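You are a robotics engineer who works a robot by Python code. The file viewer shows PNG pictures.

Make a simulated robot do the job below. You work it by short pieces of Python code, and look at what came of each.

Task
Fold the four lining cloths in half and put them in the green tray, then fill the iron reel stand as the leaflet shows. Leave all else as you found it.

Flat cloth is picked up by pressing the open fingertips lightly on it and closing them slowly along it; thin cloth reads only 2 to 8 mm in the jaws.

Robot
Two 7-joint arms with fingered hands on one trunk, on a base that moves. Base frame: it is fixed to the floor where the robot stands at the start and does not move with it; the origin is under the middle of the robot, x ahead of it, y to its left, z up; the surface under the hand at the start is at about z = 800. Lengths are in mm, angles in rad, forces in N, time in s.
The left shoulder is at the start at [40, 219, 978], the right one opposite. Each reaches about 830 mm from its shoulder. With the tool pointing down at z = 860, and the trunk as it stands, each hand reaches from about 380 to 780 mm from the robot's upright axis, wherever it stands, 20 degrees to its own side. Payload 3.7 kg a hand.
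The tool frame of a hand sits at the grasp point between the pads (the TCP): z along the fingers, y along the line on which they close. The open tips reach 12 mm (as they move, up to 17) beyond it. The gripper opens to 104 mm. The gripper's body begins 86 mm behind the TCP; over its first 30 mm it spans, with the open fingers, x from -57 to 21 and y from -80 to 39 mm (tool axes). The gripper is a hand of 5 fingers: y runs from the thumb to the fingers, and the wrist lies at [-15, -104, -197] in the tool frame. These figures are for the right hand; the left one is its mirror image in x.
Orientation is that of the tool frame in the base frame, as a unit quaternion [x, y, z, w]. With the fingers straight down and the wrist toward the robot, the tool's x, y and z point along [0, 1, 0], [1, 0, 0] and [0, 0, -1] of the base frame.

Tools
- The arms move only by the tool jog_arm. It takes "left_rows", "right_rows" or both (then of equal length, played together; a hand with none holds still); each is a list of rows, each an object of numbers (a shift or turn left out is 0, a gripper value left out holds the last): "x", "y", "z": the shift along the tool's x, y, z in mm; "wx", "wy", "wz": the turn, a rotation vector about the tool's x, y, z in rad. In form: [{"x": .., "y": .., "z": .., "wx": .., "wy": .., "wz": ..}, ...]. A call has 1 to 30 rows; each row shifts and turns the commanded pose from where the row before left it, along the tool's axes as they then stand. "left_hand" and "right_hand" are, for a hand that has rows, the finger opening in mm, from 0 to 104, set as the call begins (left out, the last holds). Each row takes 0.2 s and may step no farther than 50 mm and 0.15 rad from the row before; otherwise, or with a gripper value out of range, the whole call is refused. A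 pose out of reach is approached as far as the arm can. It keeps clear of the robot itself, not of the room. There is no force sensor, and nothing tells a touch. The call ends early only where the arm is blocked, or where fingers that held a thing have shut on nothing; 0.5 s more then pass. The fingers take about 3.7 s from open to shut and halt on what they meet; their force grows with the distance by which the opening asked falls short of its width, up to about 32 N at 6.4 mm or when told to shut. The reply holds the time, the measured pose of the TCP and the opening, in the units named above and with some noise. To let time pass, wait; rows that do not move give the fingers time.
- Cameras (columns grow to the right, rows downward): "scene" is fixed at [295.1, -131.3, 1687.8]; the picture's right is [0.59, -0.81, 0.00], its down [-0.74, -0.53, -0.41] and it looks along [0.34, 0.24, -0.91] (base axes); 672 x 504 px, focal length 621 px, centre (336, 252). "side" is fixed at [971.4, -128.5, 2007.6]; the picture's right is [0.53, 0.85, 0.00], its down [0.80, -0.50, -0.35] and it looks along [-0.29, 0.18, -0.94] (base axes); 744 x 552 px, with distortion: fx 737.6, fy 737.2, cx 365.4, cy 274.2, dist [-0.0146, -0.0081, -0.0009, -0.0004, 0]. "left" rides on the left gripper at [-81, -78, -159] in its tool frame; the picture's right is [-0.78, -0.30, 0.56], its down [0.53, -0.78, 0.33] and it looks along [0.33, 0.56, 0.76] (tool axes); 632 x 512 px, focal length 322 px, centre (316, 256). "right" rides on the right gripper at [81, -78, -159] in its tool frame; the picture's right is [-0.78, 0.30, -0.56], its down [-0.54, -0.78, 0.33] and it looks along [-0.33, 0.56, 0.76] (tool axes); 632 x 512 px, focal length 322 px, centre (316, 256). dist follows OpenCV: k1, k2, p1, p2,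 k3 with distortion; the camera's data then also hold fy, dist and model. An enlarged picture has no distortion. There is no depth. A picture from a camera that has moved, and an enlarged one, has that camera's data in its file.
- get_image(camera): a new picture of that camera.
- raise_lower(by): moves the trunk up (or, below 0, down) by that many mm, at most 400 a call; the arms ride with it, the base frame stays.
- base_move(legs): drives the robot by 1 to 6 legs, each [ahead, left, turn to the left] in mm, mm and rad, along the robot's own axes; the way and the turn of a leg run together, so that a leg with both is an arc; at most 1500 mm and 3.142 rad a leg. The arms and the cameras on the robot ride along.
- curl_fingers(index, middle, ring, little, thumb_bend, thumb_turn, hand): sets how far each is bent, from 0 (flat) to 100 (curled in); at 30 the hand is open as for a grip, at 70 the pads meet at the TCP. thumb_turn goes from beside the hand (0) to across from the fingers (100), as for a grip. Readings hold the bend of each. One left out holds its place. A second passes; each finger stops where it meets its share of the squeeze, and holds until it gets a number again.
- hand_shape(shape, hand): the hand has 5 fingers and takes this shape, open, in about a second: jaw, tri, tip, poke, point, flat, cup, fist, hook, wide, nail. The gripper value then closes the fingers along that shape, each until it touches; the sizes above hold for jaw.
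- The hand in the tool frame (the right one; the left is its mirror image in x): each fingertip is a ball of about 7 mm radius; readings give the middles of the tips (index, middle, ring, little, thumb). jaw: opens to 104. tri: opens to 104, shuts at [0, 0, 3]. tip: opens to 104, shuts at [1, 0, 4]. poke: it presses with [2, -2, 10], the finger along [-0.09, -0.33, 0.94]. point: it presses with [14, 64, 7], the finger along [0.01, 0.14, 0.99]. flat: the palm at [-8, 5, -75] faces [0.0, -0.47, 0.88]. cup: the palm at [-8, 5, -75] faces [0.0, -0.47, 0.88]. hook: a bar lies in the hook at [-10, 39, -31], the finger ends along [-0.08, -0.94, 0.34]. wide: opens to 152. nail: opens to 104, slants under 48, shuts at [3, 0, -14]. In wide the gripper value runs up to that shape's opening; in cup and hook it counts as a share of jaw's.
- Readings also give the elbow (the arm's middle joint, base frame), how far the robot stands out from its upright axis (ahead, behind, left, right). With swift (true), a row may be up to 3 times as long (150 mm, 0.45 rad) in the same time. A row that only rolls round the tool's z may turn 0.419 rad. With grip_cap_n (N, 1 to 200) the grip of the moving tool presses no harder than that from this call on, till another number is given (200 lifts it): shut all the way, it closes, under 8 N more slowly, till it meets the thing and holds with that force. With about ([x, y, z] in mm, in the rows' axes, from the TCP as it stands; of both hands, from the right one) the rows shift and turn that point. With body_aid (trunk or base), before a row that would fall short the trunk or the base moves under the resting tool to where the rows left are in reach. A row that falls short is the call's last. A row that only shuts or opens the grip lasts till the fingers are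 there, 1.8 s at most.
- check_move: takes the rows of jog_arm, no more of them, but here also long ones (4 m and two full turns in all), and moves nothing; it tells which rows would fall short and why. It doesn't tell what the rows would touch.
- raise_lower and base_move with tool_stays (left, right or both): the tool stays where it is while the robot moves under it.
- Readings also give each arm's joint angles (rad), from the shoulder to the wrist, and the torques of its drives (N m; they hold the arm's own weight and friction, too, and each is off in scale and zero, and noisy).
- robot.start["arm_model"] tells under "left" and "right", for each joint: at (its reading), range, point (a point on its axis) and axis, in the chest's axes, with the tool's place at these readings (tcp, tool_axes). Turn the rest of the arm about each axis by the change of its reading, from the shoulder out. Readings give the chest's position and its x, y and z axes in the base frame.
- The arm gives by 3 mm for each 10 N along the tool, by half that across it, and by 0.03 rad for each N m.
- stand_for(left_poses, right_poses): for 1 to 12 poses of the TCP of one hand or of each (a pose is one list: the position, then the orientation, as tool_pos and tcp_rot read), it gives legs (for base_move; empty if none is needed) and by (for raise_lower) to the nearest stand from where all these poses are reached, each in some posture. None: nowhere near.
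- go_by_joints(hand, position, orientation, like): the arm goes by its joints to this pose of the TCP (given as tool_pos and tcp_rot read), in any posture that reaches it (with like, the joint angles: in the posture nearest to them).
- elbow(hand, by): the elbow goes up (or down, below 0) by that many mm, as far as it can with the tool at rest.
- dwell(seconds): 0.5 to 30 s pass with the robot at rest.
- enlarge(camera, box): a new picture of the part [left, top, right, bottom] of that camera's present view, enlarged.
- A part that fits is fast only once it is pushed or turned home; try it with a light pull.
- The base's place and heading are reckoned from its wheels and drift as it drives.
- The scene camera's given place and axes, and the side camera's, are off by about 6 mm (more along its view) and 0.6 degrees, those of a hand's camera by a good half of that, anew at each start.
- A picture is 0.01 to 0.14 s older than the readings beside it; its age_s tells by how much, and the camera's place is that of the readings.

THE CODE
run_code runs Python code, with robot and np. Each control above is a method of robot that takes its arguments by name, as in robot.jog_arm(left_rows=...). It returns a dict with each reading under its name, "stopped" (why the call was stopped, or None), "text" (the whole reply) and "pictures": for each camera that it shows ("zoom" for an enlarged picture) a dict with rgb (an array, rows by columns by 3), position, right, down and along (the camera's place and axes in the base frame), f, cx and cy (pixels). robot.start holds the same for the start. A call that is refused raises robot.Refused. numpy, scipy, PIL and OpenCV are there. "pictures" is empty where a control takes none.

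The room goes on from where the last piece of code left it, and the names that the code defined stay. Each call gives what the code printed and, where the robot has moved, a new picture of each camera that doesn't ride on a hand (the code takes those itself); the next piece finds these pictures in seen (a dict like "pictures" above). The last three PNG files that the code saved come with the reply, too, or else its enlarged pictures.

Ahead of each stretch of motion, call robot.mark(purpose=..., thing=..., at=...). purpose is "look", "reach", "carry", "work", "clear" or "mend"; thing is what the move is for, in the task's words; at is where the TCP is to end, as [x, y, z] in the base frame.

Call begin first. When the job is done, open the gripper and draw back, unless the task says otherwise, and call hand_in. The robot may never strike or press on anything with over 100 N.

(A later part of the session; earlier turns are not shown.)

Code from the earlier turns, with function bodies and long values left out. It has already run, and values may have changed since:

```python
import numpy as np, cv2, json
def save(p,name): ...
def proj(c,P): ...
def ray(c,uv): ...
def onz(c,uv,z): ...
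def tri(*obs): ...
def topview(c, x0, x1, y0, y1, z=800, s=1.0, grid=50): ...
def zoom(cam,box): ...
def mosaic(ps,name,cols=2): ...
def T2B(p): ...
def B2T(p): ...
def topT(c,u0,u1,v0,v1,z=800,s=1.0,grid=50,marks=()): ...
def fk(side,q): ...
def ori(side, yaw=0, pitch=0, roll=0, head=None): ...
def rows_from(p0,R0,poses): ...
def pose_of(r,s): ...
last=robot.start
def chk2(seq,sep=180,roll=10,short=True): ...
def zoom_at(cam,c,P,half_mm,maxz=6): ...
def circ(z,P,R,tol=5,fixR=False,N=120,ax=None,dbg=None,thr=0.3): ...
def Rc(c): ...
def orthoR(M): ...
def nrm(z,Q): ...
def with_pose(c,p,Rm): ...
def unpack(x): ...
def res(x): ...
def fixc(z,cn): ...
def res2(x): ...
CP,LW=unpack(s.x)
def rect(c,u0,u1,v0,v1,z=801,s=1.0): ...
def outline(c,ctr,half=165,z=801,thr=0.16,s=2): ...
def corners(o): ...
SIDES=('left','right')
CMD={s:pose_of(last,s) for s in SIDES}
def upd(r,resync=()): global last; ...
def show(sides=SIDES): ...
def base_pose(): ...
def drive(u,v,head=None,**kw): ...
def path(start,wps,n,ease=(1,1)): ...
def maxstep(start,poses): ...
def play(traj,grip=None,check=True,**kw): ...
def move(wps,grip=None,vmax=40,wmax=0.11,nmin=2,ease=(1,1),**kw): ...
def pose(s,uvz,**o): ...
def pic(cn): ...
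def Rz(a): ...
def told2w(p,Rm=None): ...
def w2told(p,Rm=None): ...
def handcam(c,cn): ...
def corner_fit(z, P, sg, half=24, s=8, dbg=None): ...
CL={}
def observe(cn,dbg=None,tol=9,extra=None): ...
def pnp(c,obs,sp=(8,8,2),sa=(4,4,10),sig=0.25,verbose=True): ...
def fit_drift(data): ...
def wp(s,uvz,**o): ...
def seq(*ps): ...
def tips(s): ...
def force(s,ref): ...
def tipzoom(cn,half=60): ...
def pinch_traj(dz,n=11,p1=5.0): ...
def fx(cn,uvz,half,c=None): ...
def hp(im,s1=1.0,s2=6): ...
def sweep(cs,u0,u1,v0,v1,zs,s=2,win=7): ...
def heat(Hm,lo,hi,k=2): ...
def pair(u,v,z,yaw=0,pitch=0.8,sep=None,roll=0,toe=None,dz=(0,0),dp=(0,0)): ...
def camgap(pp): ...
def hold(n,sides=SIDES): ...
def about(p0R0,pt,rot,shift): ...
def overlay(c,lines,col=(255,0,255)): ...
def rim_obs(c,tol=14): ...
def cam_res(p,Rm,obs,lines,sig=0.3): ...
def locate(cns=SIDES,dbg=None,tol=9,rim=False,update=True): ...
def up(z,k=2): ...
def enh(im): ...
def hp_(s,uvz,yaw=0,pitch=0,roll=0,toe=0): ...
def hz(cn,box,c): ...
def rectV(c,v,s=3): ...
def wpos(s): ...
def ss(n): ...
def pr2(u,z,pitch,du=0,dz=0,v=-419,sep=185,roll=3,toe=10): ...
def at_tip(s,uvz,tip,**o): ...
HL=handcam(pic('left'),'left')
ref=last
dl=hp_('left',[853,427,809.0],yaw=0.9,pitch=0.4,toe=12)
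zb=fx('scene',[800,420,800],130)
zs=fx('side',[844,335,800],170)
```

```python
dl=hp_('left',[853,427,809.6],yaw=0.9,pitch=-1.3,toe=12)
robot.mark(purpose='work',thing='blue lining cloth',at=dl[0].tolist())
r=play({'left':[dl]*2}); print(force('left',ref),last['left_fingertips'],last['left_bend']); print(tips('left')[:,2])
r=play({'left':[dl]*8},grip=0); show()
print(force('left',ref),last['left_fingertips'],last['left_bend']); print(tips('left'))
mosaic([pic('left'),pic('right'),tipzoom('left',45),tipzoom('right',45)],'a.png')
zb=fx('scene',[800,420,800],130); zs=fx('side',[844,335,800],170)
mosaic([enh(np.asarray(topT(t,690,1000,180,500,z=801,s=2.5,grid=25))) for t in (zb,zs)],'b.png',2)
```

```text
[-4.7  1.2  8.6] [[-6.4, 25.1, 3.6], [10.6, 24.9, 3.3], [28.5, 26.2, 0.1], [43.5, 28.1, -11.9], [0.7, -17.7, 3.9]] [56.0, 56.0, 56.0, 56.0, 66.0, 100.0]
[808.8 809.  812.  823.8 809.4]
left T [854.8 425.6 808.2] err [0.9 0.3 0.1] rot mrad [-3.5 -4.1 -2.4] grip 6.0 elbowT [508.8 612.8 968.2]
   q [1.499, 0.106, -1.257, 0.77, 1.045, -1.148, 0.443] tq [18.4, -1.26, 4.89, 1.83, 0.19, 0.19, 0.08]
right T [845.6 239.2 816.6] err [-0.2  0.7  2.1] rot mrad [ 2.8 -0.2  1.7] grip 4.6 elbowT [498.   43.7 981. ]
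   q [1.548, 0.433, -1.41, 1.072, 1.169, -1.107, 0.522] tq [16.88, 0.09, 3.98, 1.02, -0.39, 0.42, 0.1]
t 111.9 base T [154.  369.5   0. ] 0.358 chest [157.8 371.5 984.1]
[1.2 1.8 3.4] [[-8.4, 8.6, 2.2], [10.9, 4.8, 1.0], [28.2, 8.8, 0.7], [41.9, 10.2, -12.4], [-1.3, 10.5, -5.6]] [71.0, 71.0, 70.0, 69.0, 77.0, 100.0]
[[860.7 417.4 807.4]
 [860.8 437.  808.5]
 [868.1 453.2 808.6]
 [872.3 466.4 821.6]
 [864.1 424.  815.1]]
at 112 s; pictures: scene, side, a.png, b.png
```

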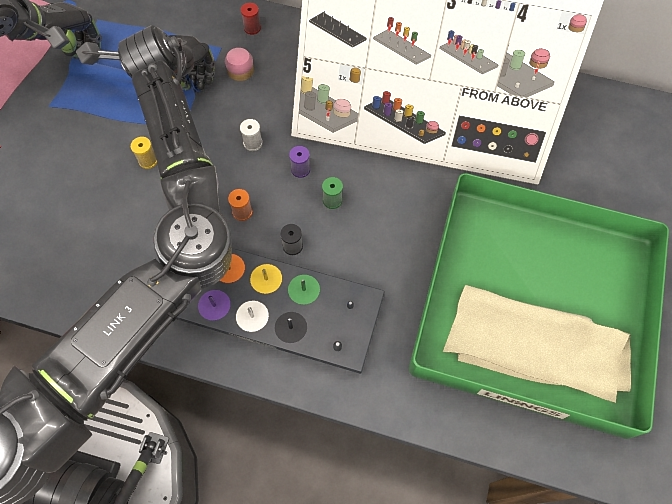

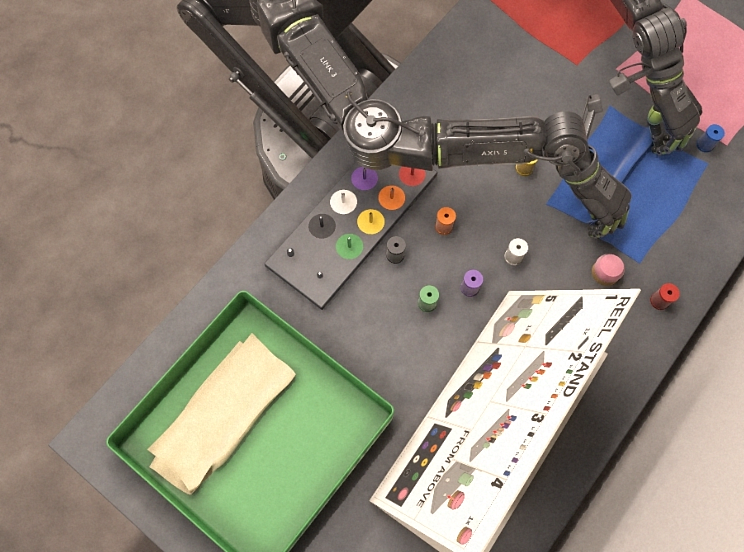

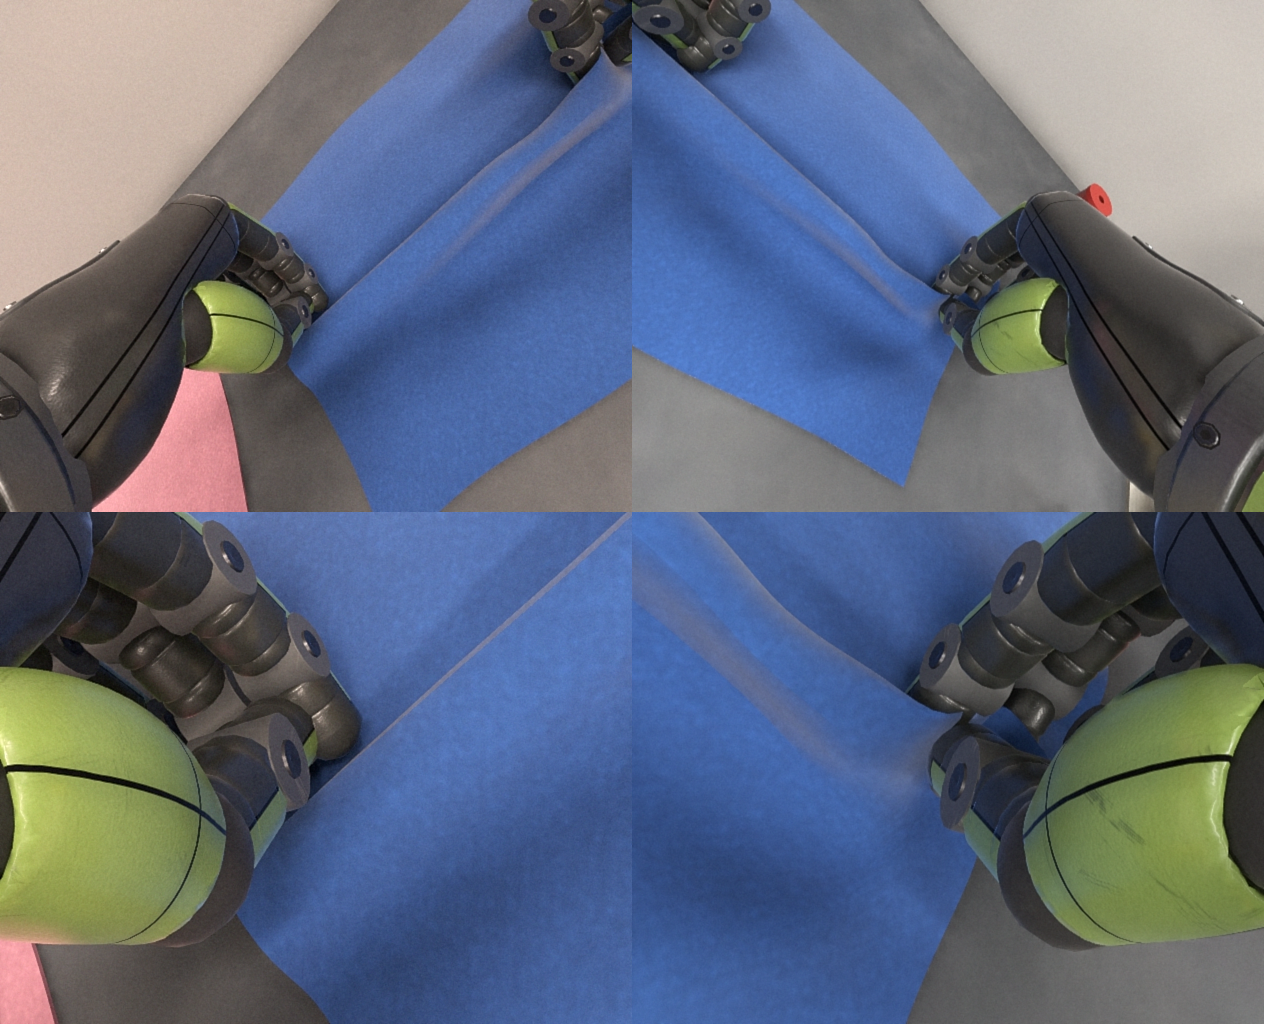

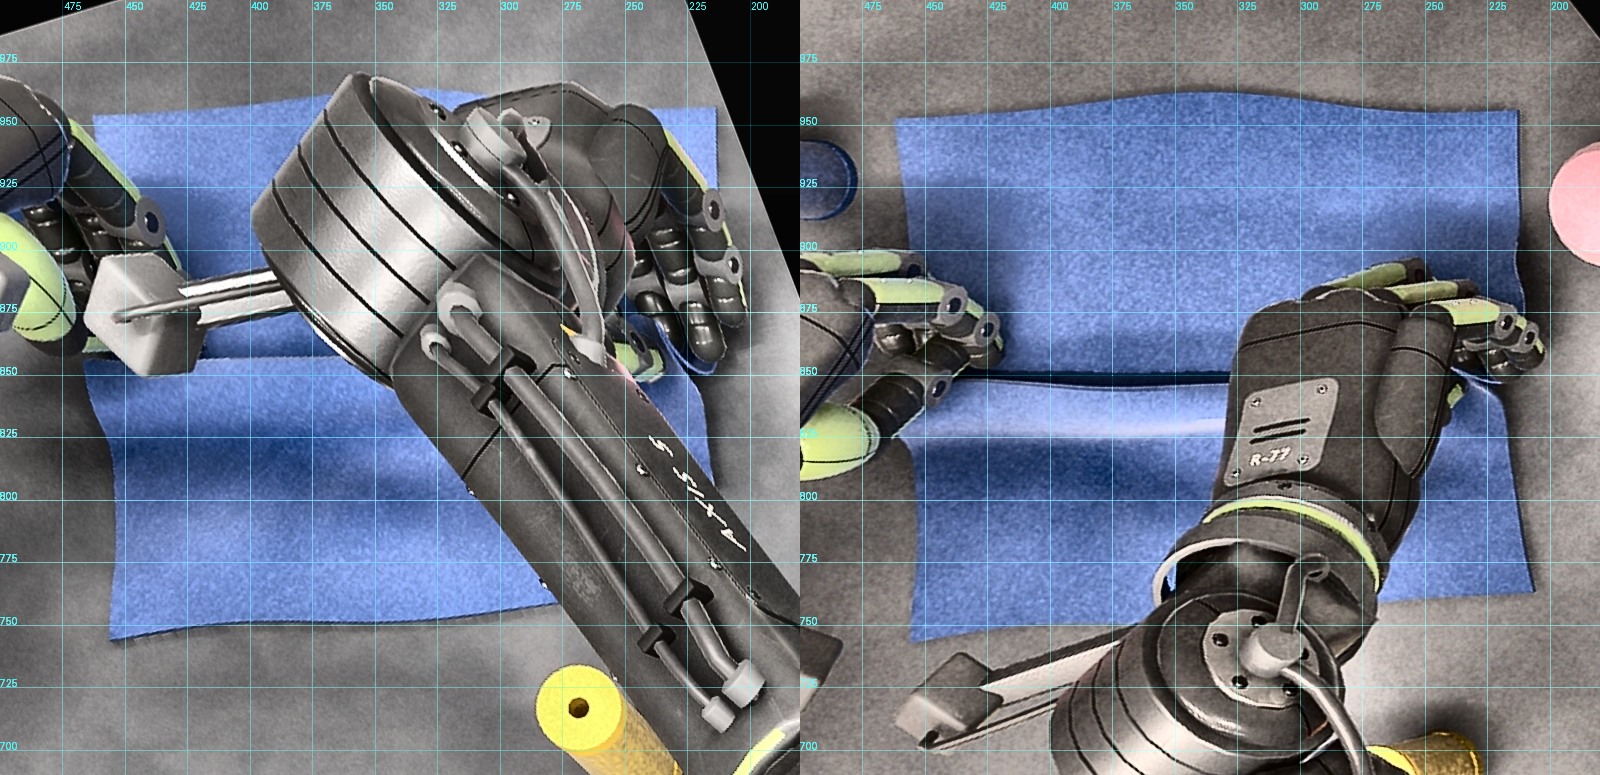

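```python
hl=hp_('left',[850,428,838],yaw=0,pitch=-0.3,toe=12); dl=hp_('left',[849,428,809.6],yaw=0,pitch=-0.3,toe=12)
robot.mark(purpose='mend',thing='blue lining cloth',at=dl[0].tolist())
upl=(CMD['left'][0]+[0,0,22],CMD['left'][1])
r=play({'left':path(CMD['left'],[upl],2,ease=(0,0))+path(upl,[hl],4)+[hl]*2+path(hl,[dl],5)},grip=52); show(('left',))
print(force('left',ref),last['left_fingertips'],last['left_bend']); print(tips('left'))
mosaic([pic('left'),pic('right'),tipzoom('left',55),tipzoom('right',45)],'a.png')
zb=fx('scene',[800,420,800],130); zs=fx('side',[844,335,800],170)
mosaic([enh(np.asarray(topT(t,690,1000,180,500,z=801,s=2.5,grid=25))) for t in (zb,zs)],'b.png',2)
```

```text
left T [850.5 426.1 810.9] err [ 0.6 -0.3  2.8] rot mrad [ 4.2 -0.6  4.8] grip 52.7 elbowT [507.3 620.5 964.9]
   q [1.489, 0.133, -1.246, 0.831, 1.019, -1.161, 0.463] tq [17.56, -0.56, 4.47, 1.52, -0.08, 0.35, 0.11]
t 115.2 base T [154.  369.5   0. ] 0.358 chest [157.6 371.2 984.2]
[-0.7  1.5  5.1] [[-6.2, 33.0, 3.9], [10.6, 32.6, 4.5], [28.2, 33.9, 0.8], [43.0, 34.9, -12.5], [0.4, -34.6, 3.4]] [50.0, 50.0, 50.0, 50.0, 51.0, 100.0]
[[880.7 414.9 808.3]
 [883.7 431.5 807.8]
 [888.6 448.4 811.5]
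 [892.6 462.7 824.8]
 [815.8 435.1 809.2]]
at 115 s; pictures: scene, side, a.png, b.png
```

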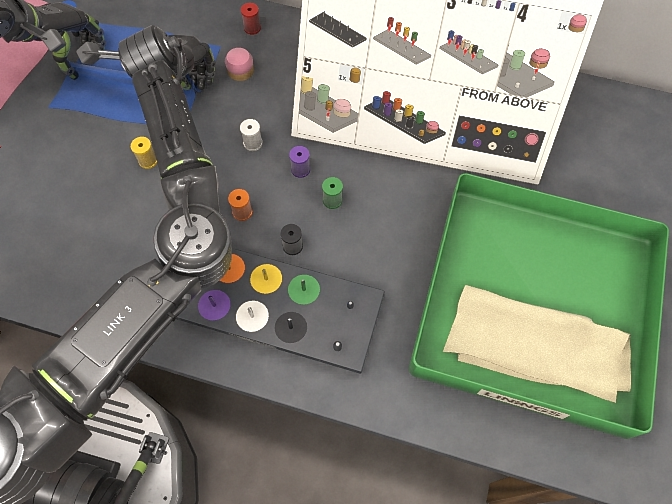

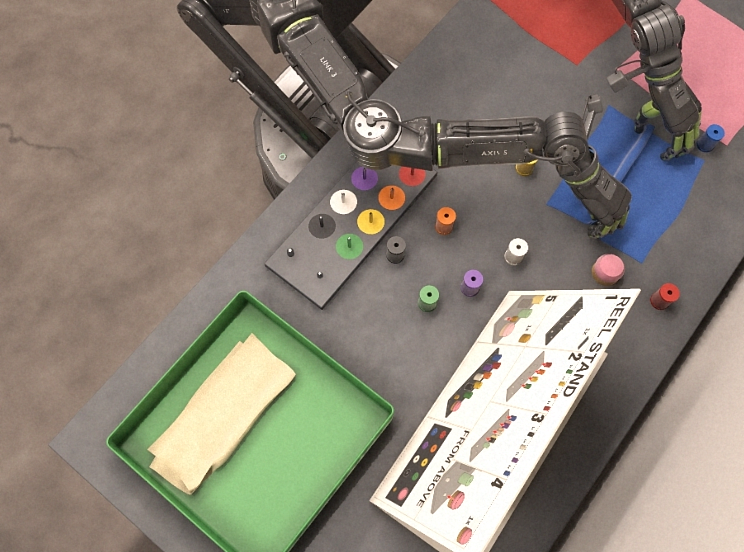

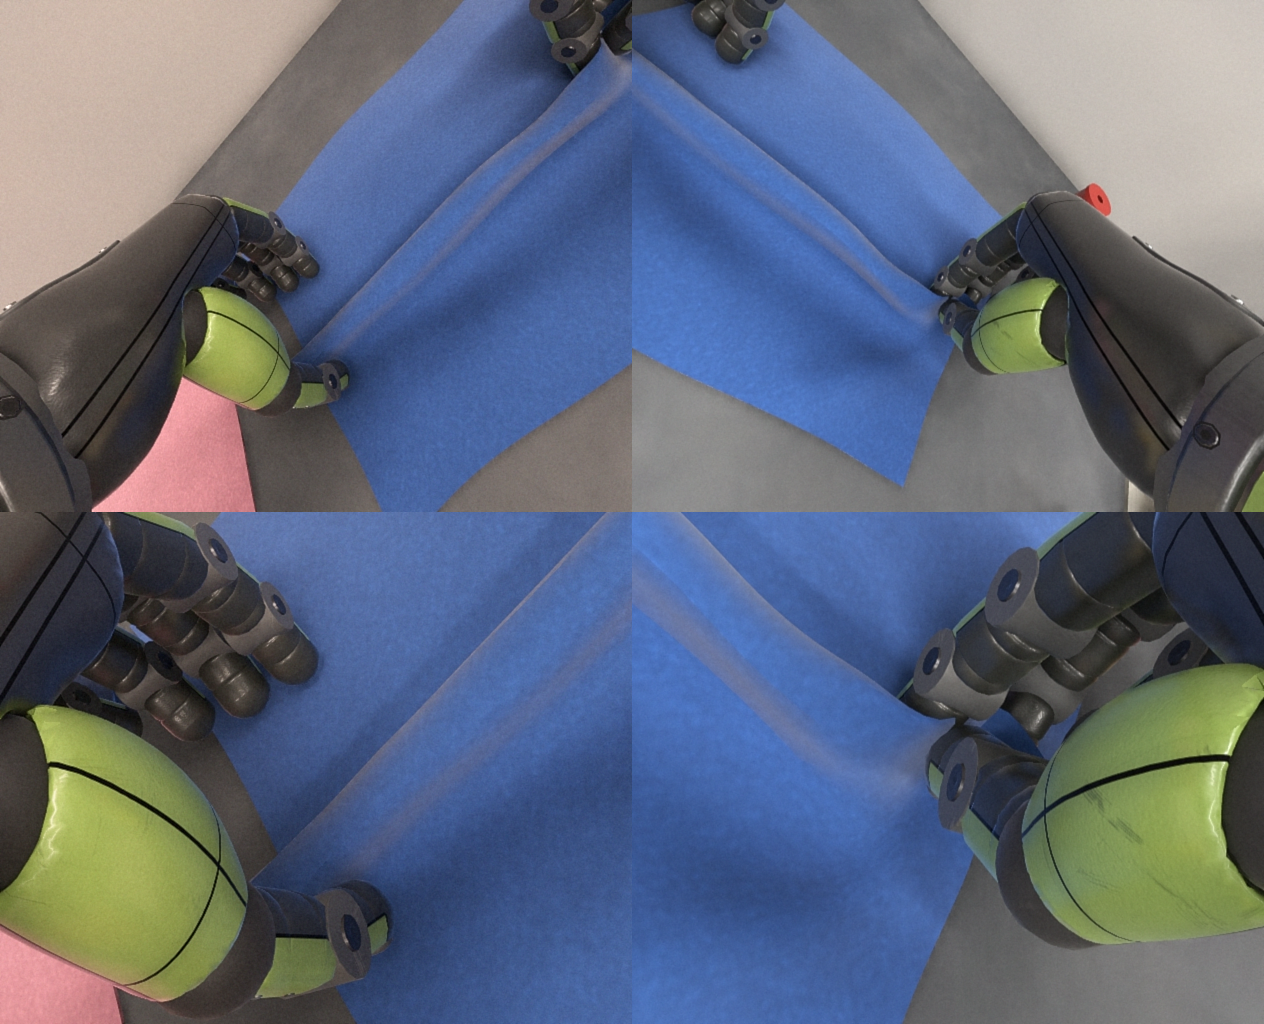

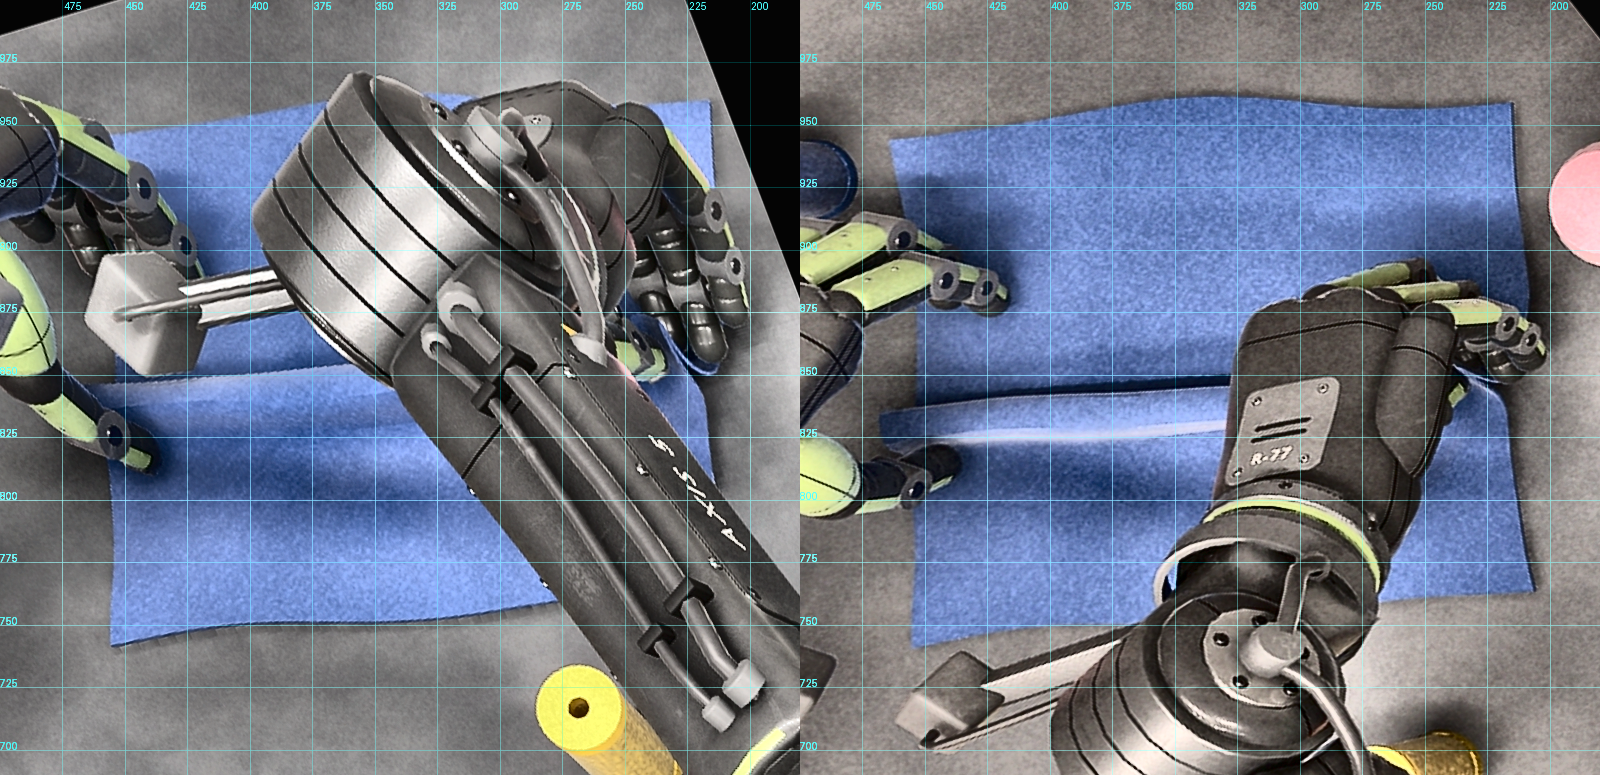

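```python
robot.mark(purpose='work',thing='blue lining cloth',at=dl[0].tolist())
r=upd(robot.curl_fingers(index=72,middle=72,ring=70,little=70,hand='left'))
print(force('left',ref),last['left_fingertips'],last['left_bend']); a1=tipzoom('left',55)
r=upd(robot.curl_fingers(thumb_bend=71,hand='left')); show(('left',))
print(force('left',ref),last['left_fingertips'],last['left_bend']); print(tips('left'))
mosaic([a1,pic('right'),tipzoom('left',55),tipzoom('right',45)],'a.png')
zb=fx('scene',[800,420,800],130); zs=fx('side',[844,335,800],170)
mosaic([enh(np.asarray(topT(t,690,1000,180,500,z=801,s=2.5,grid=25))) for t in (zb,zs)],'b.png',2)
```

```text
[0.6 0.4 4. ] [[-6.7, 3.7, 2.0], [9.7, 4.0, 1.3], [28.2, 8.0, -0.6], [43.1, 9.0, -11.8], [0.2, -33.4, 1.8]] [72.0, 72.0, 70.0, 70.0, 55.0, 100.0]
left T [848.8 425.8 812.1] err [-1.  -0.6  4. ] rot mrad [2.3 2.9 0.5] grip 6.4 elbowT [507.5 620.6 965.3]
   q [1.491, 0.131, -1.243, 0.829, 1.026, -1.166, 0.456] tq [16.12, -0.03, 3.9, 0.53, -0.6, 1.05, 0.05]
t 117.3 base T [153.9 369.5   0. ] 0.358 chest [156.5 371.3 984. ]
[-7.   2.5  8.9] [[-6.7, 3.7, 2.0], [9.7, 4.0, 1.3], [28.2, 8.0, -0.6], [43.1, 9.0, -11.8], [-2.3, -18.1, 4.0]] [72.0, 72.0, 70.0, 70.0, 70.0, 100.0]
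[[850.2 420.1 811.6]
 [853.9 436.1 812.3]
 [861.6 453.4 814.1]
 [865.8 467.7 825.3]
 [829.8 428.9 809.8]]
at 117 s; pictures: scene, side, a.png, b.png
```

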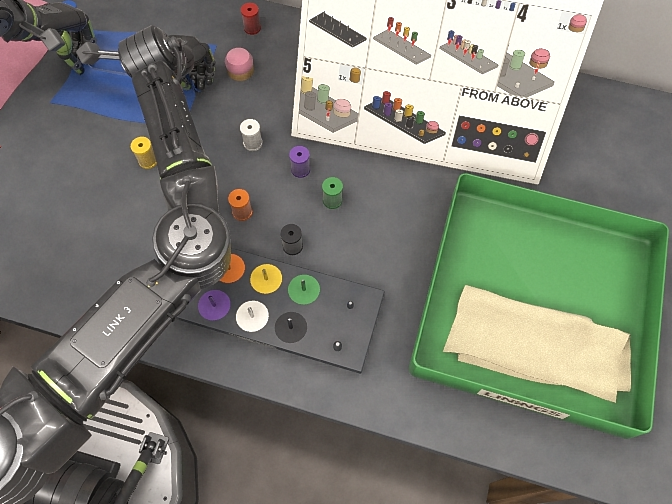

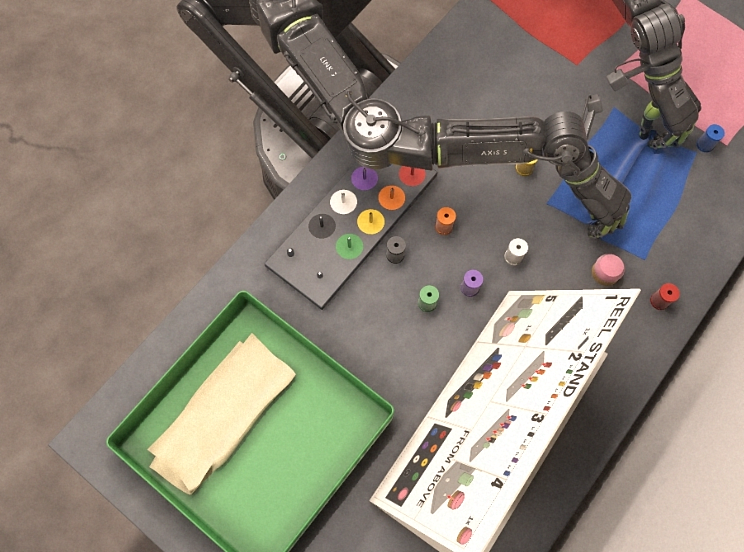

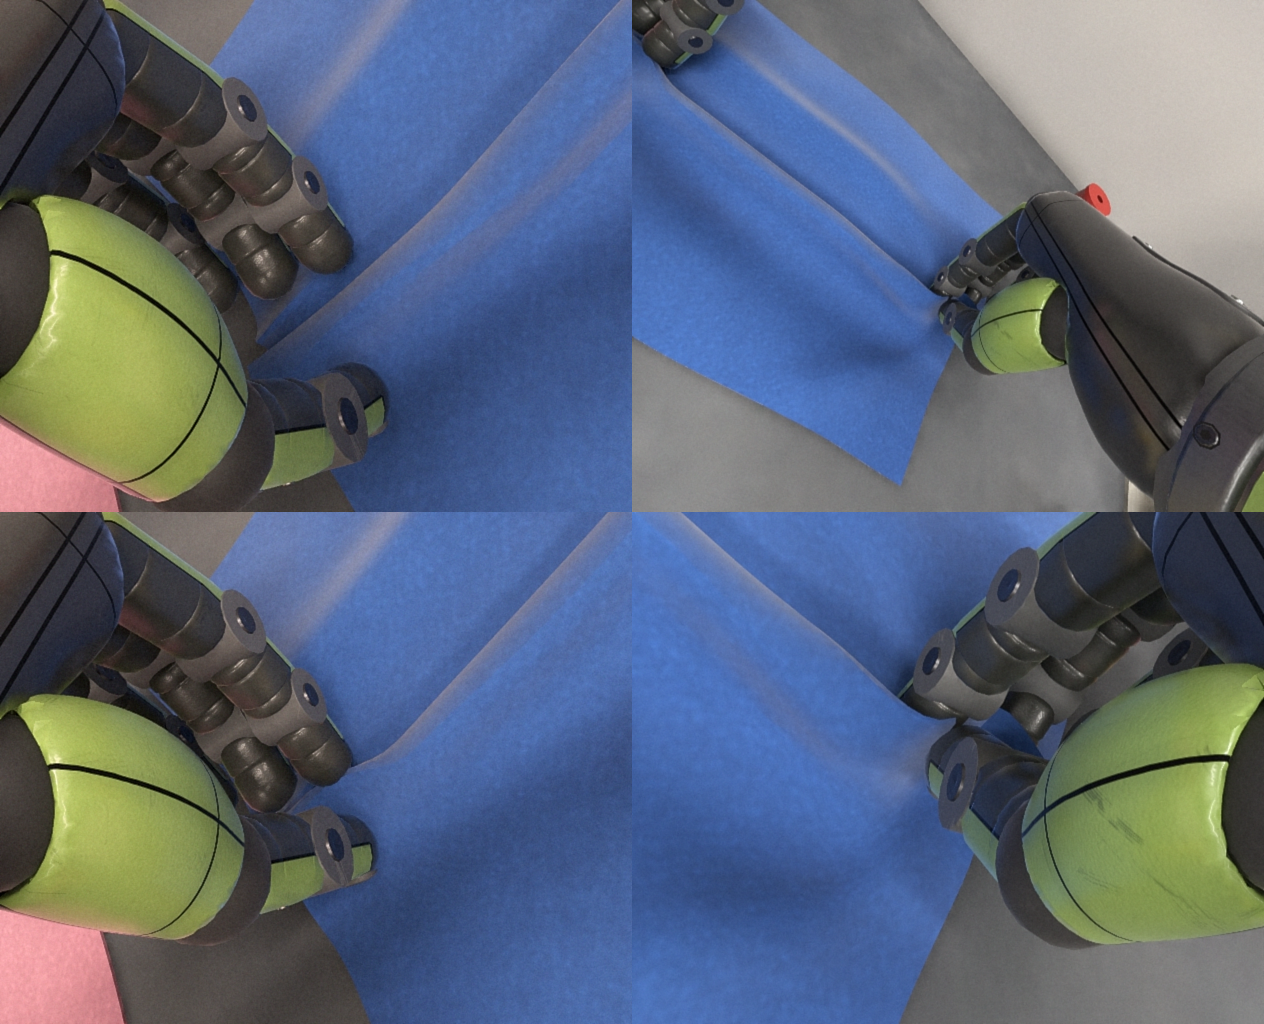

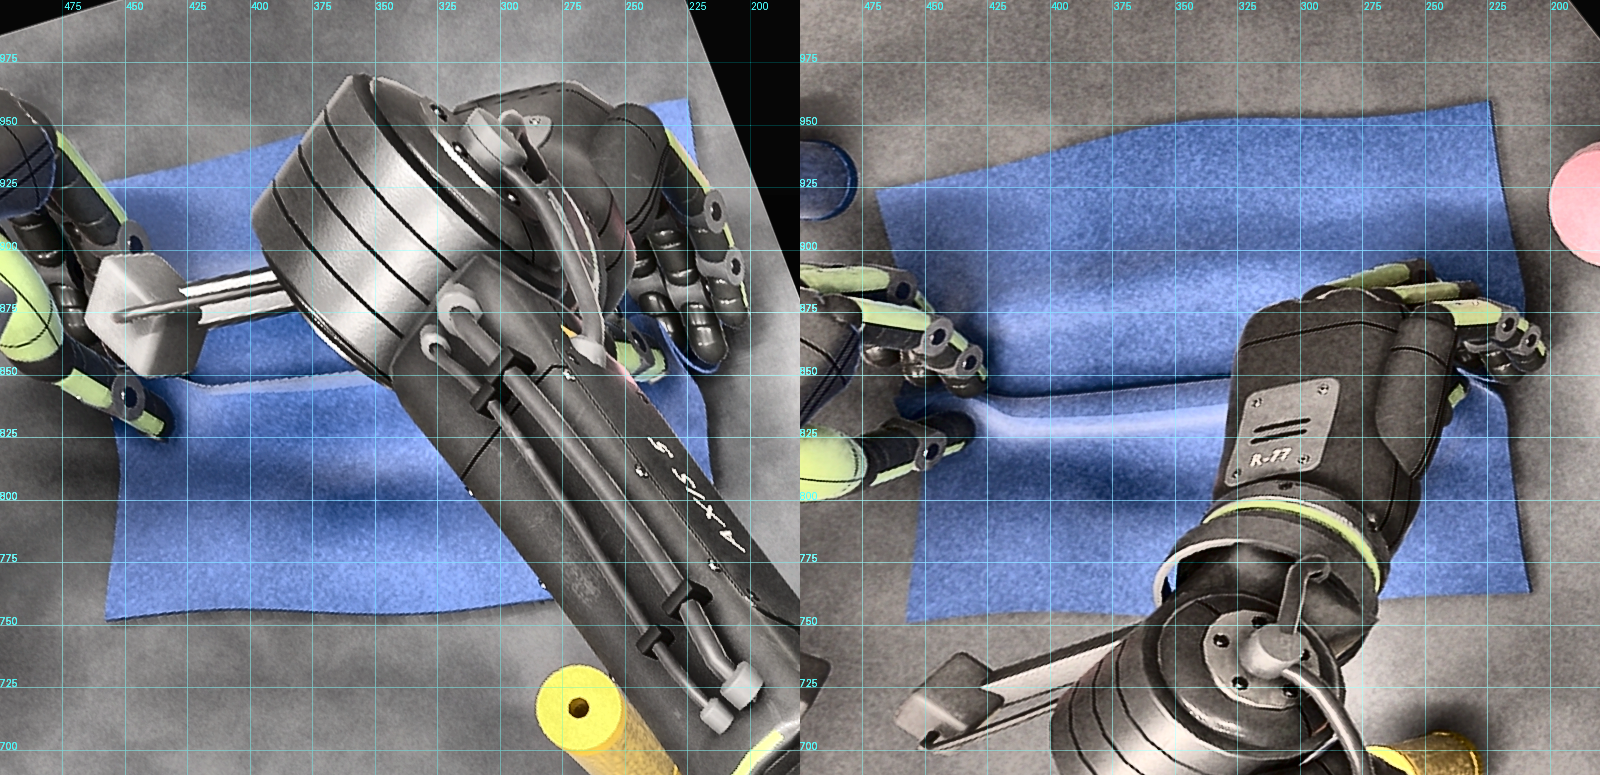

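```python
robot.mark(purpose='carry',thing='blue lining cloth',at=(CMD['right'][0]+[0,0,34]).tolist())
tr={s:[(CMD[s][0]+[0,0,z],CMD[s][1]) for z in (1.5,2.5,3.5,4.5,6,9,15,23,30,34)] for s in SIDES}
r=play(tr); show()
for s in SIDES: print(s,last[s+'_fingertips'],last[s+'_bend'])
mosaic([pic('left'),pic('right'),tipzoom('left',45),tipzoom('right',45)],'a.png')
mosaic([fx('side',[844,335,820],150),fx('scene',[844,335,820],150)],'b.png')
```

```text
left T [851.1 426.4 841. ] err [ 1.3 -0.  -1.1] rot mrad [1.5 0.2 0.5] grip 0.0 elbowT [508.7 617.7 980.9]
   q [1.536, 0.124, -1.218, 0.817, 1.037, -1.208, 0.438] tq [21.06, -0.53, 5.99, 1.32, -0.24, 0.6, 0.06]
right T [845.6 238.5 847.7] err [-0.2 -0.  -0.8] rot mrad [1.5 1.3 0. ] grip 2.8 elbowT [499.1  46.7 995.1]
   q [1.595, 0.424, -1.384, 1.059, 1.19, -1.166, 0.501] tq [19.52, -1.65, 5.36, 1.41, -0.22, 0.74, 0.02]
t 119.7 base T [154.  369.5   0. ] 0.358 chest [159. 371. 984.]
left [[-5.5, 3.9, 1.4], [9.6, 3.6, 1.5], [28.2, 8.0, -0.6], [43.1, 9.0, -11.8], [-2.0, -8.1, 2.8]] [71.0, 72.0, 70.0, 70.0, 69.0, 100.0]
right [[7.4, 8.4, 4.5], [-11.1, 13.2, 3.7], [-26.3, 5.2, -0.6], [-42.7, 5.9, -12.9], [-1.7, 3.6, -1.7]] [67.0, 66.0, 71.0, 71.0, 73.0, 100.0]
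at 120 s; pictures: scene, side, a.png, b.png
```

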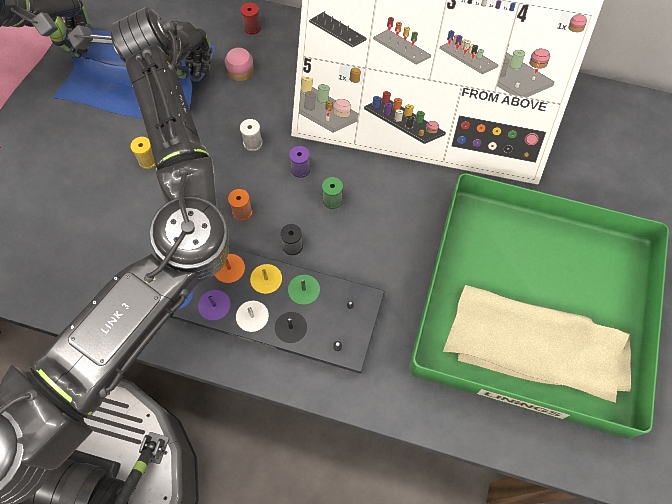

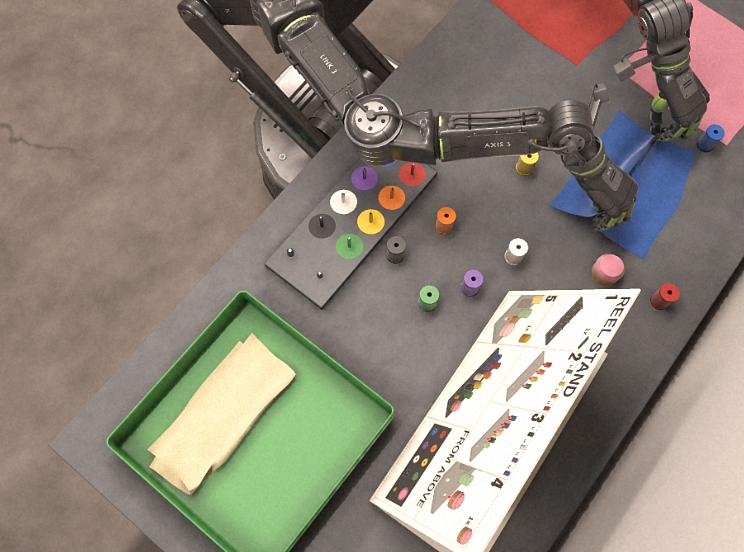

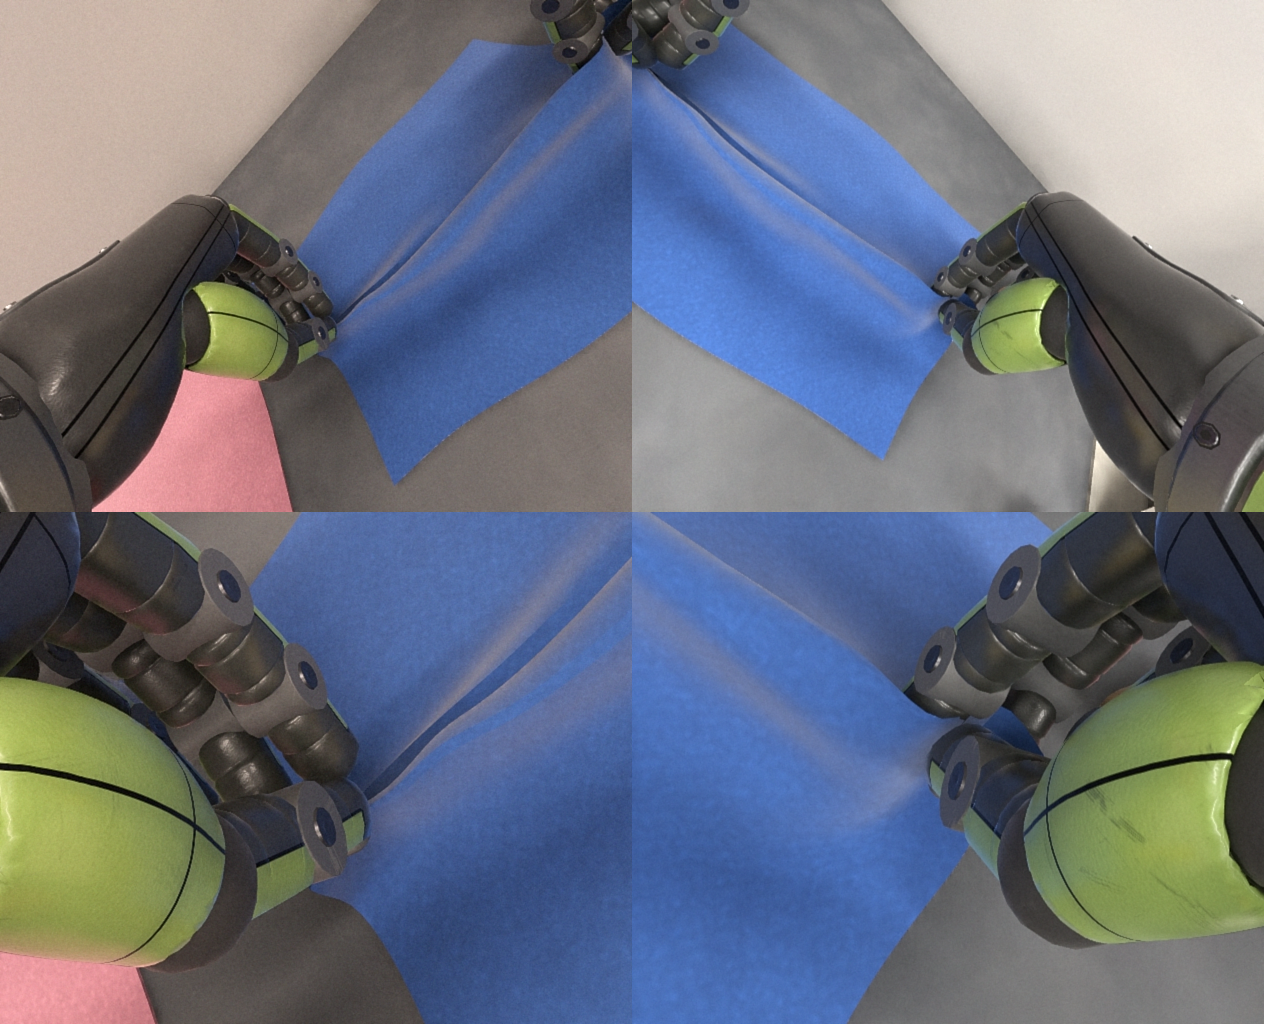

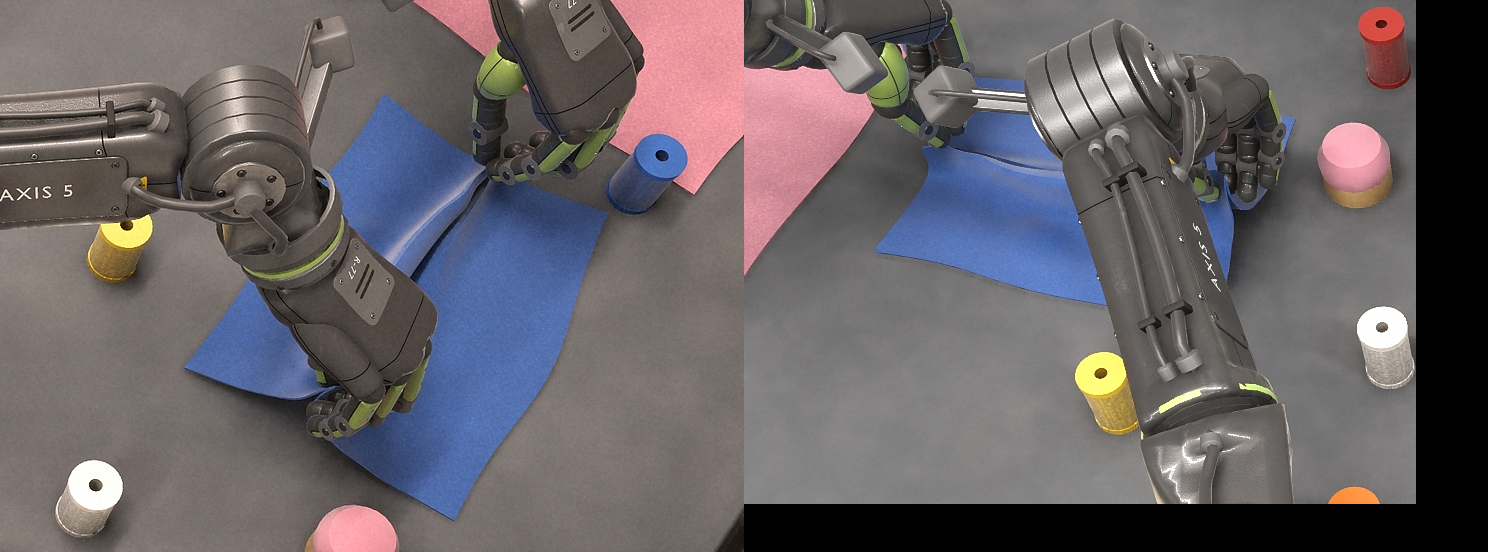

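```python
print(wpos('left'),wpos('right'))
a=pair(846,333,925,0,pitch=1,sep=182,roll=3,toe=11); b=pair(800,340,1000,0,pitch=2,sep=181,roll=4,toe=11); c=pair(720,355,1012,1,pitch=3,sep=181,roll=4,toe=11)
robot.mark(purpose='carry',thing='blue lining cloth',at=c['right'][0].tolist())
r=move(seq(a,b,c),vmax=22); show(); print(camgap(CMD))
for s in SIDES: print(s,last[s+'_fingertips'],last[s+'_bend'])
HL=handcam(pic('left'),'left'); HR=handcam(pic('right'),'right'); za=fx('side',[720,355,950],150); zb=fx('scene',[720,355,950],150)
mosaic([za,zb,HL,HR],'a.png')
```

```text
[849.  428.  843.6] [846.6 240.1 846.5]
left T [ 720.3  445.5 1009.3] err [ 0.9  0.5 -1.2] rot mrad [ 1.7  2.1 -2.7] grip 0.0 elbowT [ 480.8  707.2 1045.1]
   q [1.747, 0.412, -1.101, 1.471, 1.18, -1.602, 0.792] tq [17.49, -0.12, 7.23, -0.48, -0.38, 0.62, 0.06]
right T [ 720.9  263.8 1013.4] err [-0.1 -0.2 -0.6] rot mrad [-0.2 -1.5  3. ] grip 2.5 elbowT [ 463.7   -2.5 1068. ]
   q [1.861, 0.59, -1.267, 1.532, 1.335, -1.492, 0.775] tq [15.98, -1.9, 6.13, -0.59, -0.36, 0.58, 0.03]
t 123.5 base T [154.1 369.5   0. ] 0.358 chest [158.1 371.4 983.6]
70.01206913376826
left [[-5.5, 3.9, 1.4], [9.6, 3.6, 1.5], [28.2, 8.0, -0.6], [43.1, 9.0, -11.8], [-2.0, -8.1, 2.8]] [71.0, 72.0, 70.0, 70.0, 69.0, 100.0]
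right [[7.4, 8.4, 4.5], [-11.1, 13.2, 3.7], [-26.3, 5.2, -0.6], [-42.7, 5.9, -12.9], [-1.7, 3.6, -1.7]] [67.0, 66.0, 71.0, 71.0, 73.0, 100.0]
at 124 s; pictures: scene, side, a.png
```

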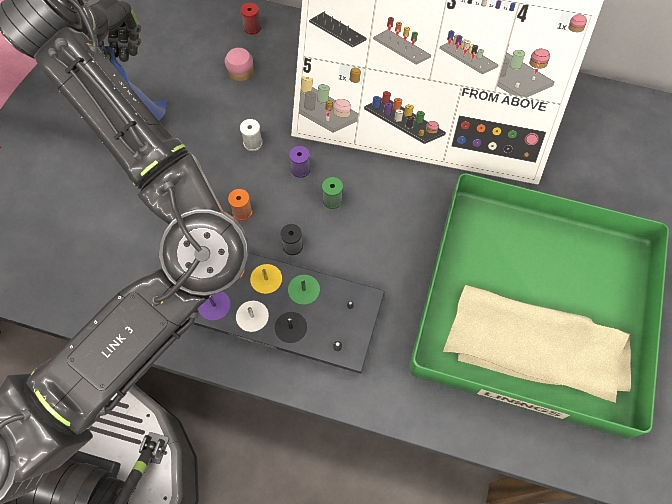

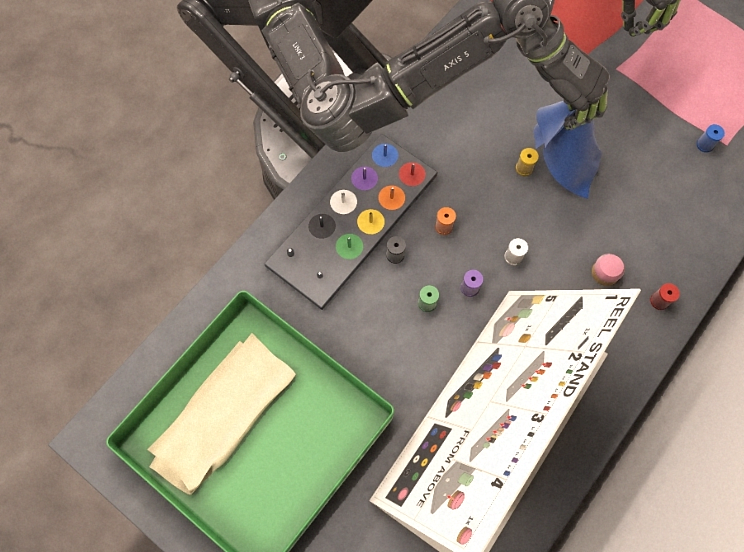

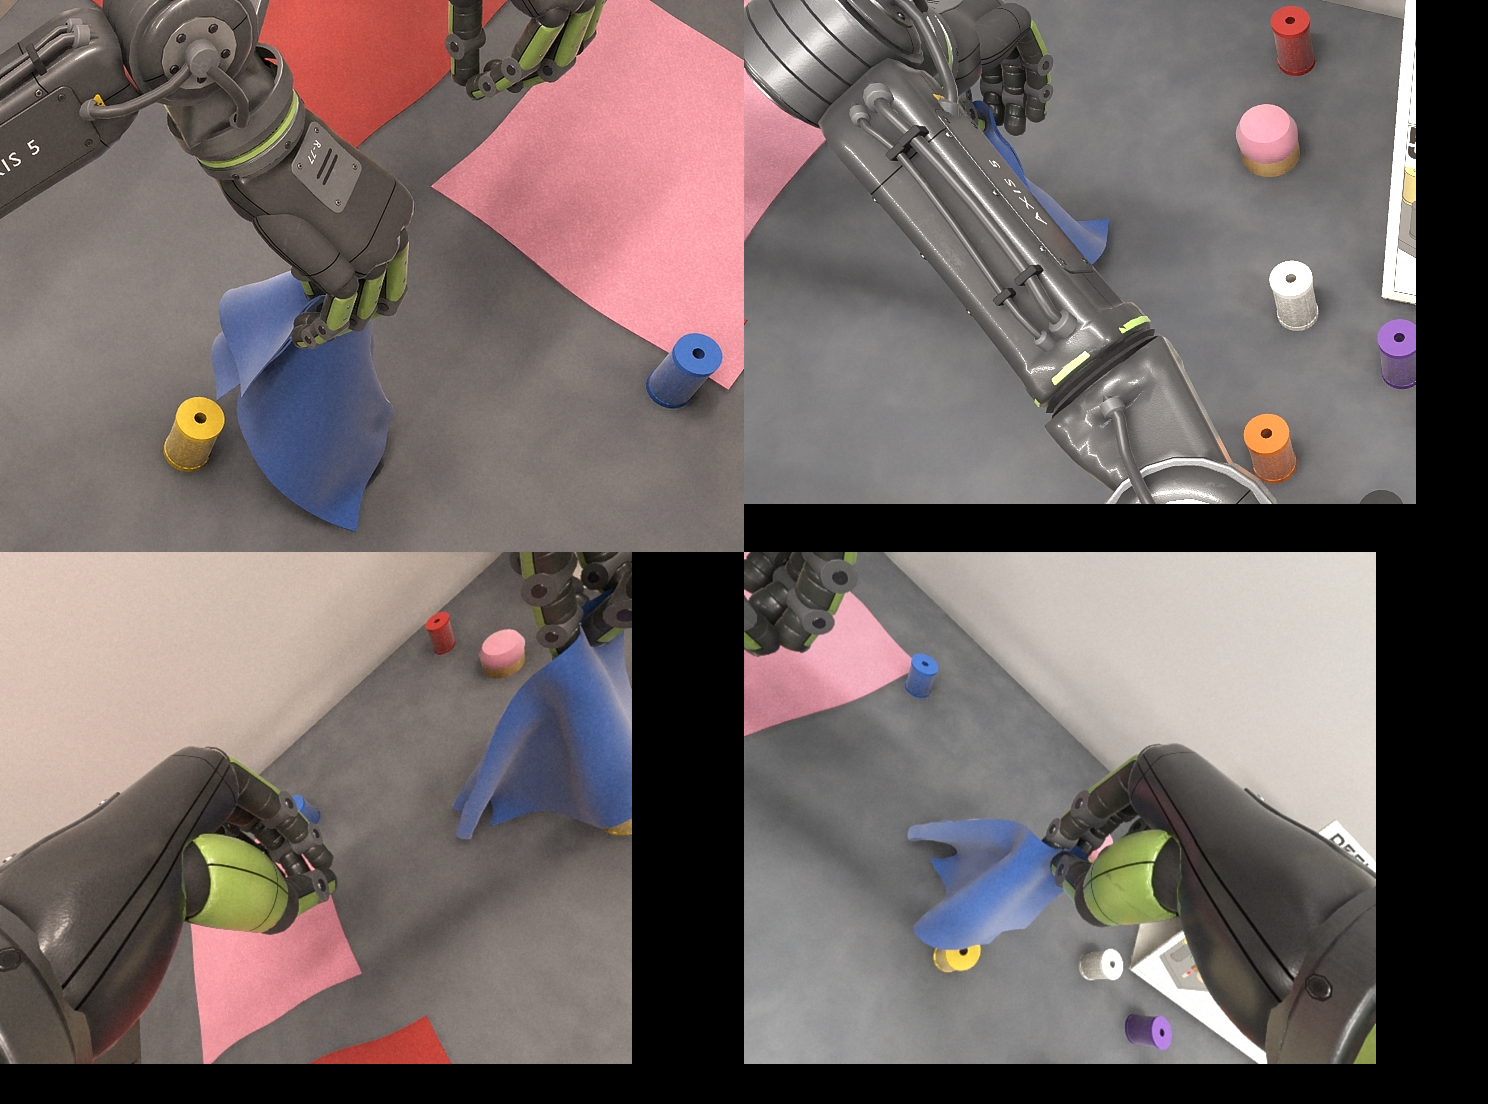

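```python
z=fx('side',B2T(LW['r_yellow']),30); Q,rr,fr,_=circ(z,LW['r_yellow'],4,tol=10); print('yellow moved',B2T(Q-LW['r_yellow']),fr)
for k in list(CL):
    if k[0]=='blue': del CL[k]
wps={'right':[hp_('right',[722,280,1090],pitch=8,roll=4,toe=10),hp_('right',[680,335,1160],pitch=15,roll=5,toe=10,yaw=1)],
     'left':[hp_('left',[705,480,1000],pitch=2,roll=28,toe=6),hp_('left',[680,485,990],roll=58,toe=0,yaw=1)]}
robot.mark(purpose='mend',thing='blue lining cloth',at=wps['right'][-1][0].tolist())
tr={s:path(CMD[s],wps[s],13) for s in SIDES}
print([maxstep(CMD[s],tr[s]) for s in SIDES],min(camgap({s:tr[s][i] for s in SIDES}) for i in range(13)))
def play1(tr,**kw):
    kw.update({s+'_rows':rows_from(*CMD[s],tr[s]) for s in tr})
    t=robot.check_move(**{k:v for k,v in kw.items() if k.endswith('_rows')})['text']
    if 'every row is in reach' not in t: print(t); raise RuntimeError('reach')
    r=robot.jog_arm(**kw)
    for s in tr: CMD[s]=tr[s][-1]
    return upd(r,tuple(tr) if r['stopped'] else ())
r=play1(tr,left_hand=62); show()
HL=handcam(pic('left'),'left'); HR=handcam(pic('right'),'right'); za=fx('side',[680,335,1000],150); zb=fx('scene',[680,335,1000],150)
mosaic([za,zb,HL,HR],'a.png')
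```

```text
yellow moved [-0.   0.1  0. ] 1.0
[(np.float64(9.44492019932272), np.float64(0.09498684469497422)), (np.float64(18.59984749915854), np.float64(0.02249557076000376))] 74.92386730220431
left T [682.5 486.  987.2] err [ 1.2  1.1 -1.3] rot mrad [-0.3 -2.9  1.4] grip 60.0 elbowT [395.7 824.3 914.9]
   q [1.178, 0.846, -0.702, 1.848, 1.452, -1.042, 1.203] tq [14.82, 2.31, 7.25, 0.8, -0.06, 1.09, 0.06]
right T [ 680.   334.3 1161.2] err [-0.  -0.6 -0.8] rot mrad [-0.2 -0.9  1.8] grip 2.5 elbowT [ 454.2   58.2 1151. ]
   q [2.129, 0.379, -1.201, 1.408, 1.306, -1.6, 0.866] tq [14.12, -0.99, 4.92, -0.56, -0.58, 0.76, 0.04]
t 127.5 base T [154.1 369.5   0. ] 0.358 chest [157.5 372.4 984.2]
at 130 s; pictures: scene, side, a.png
```

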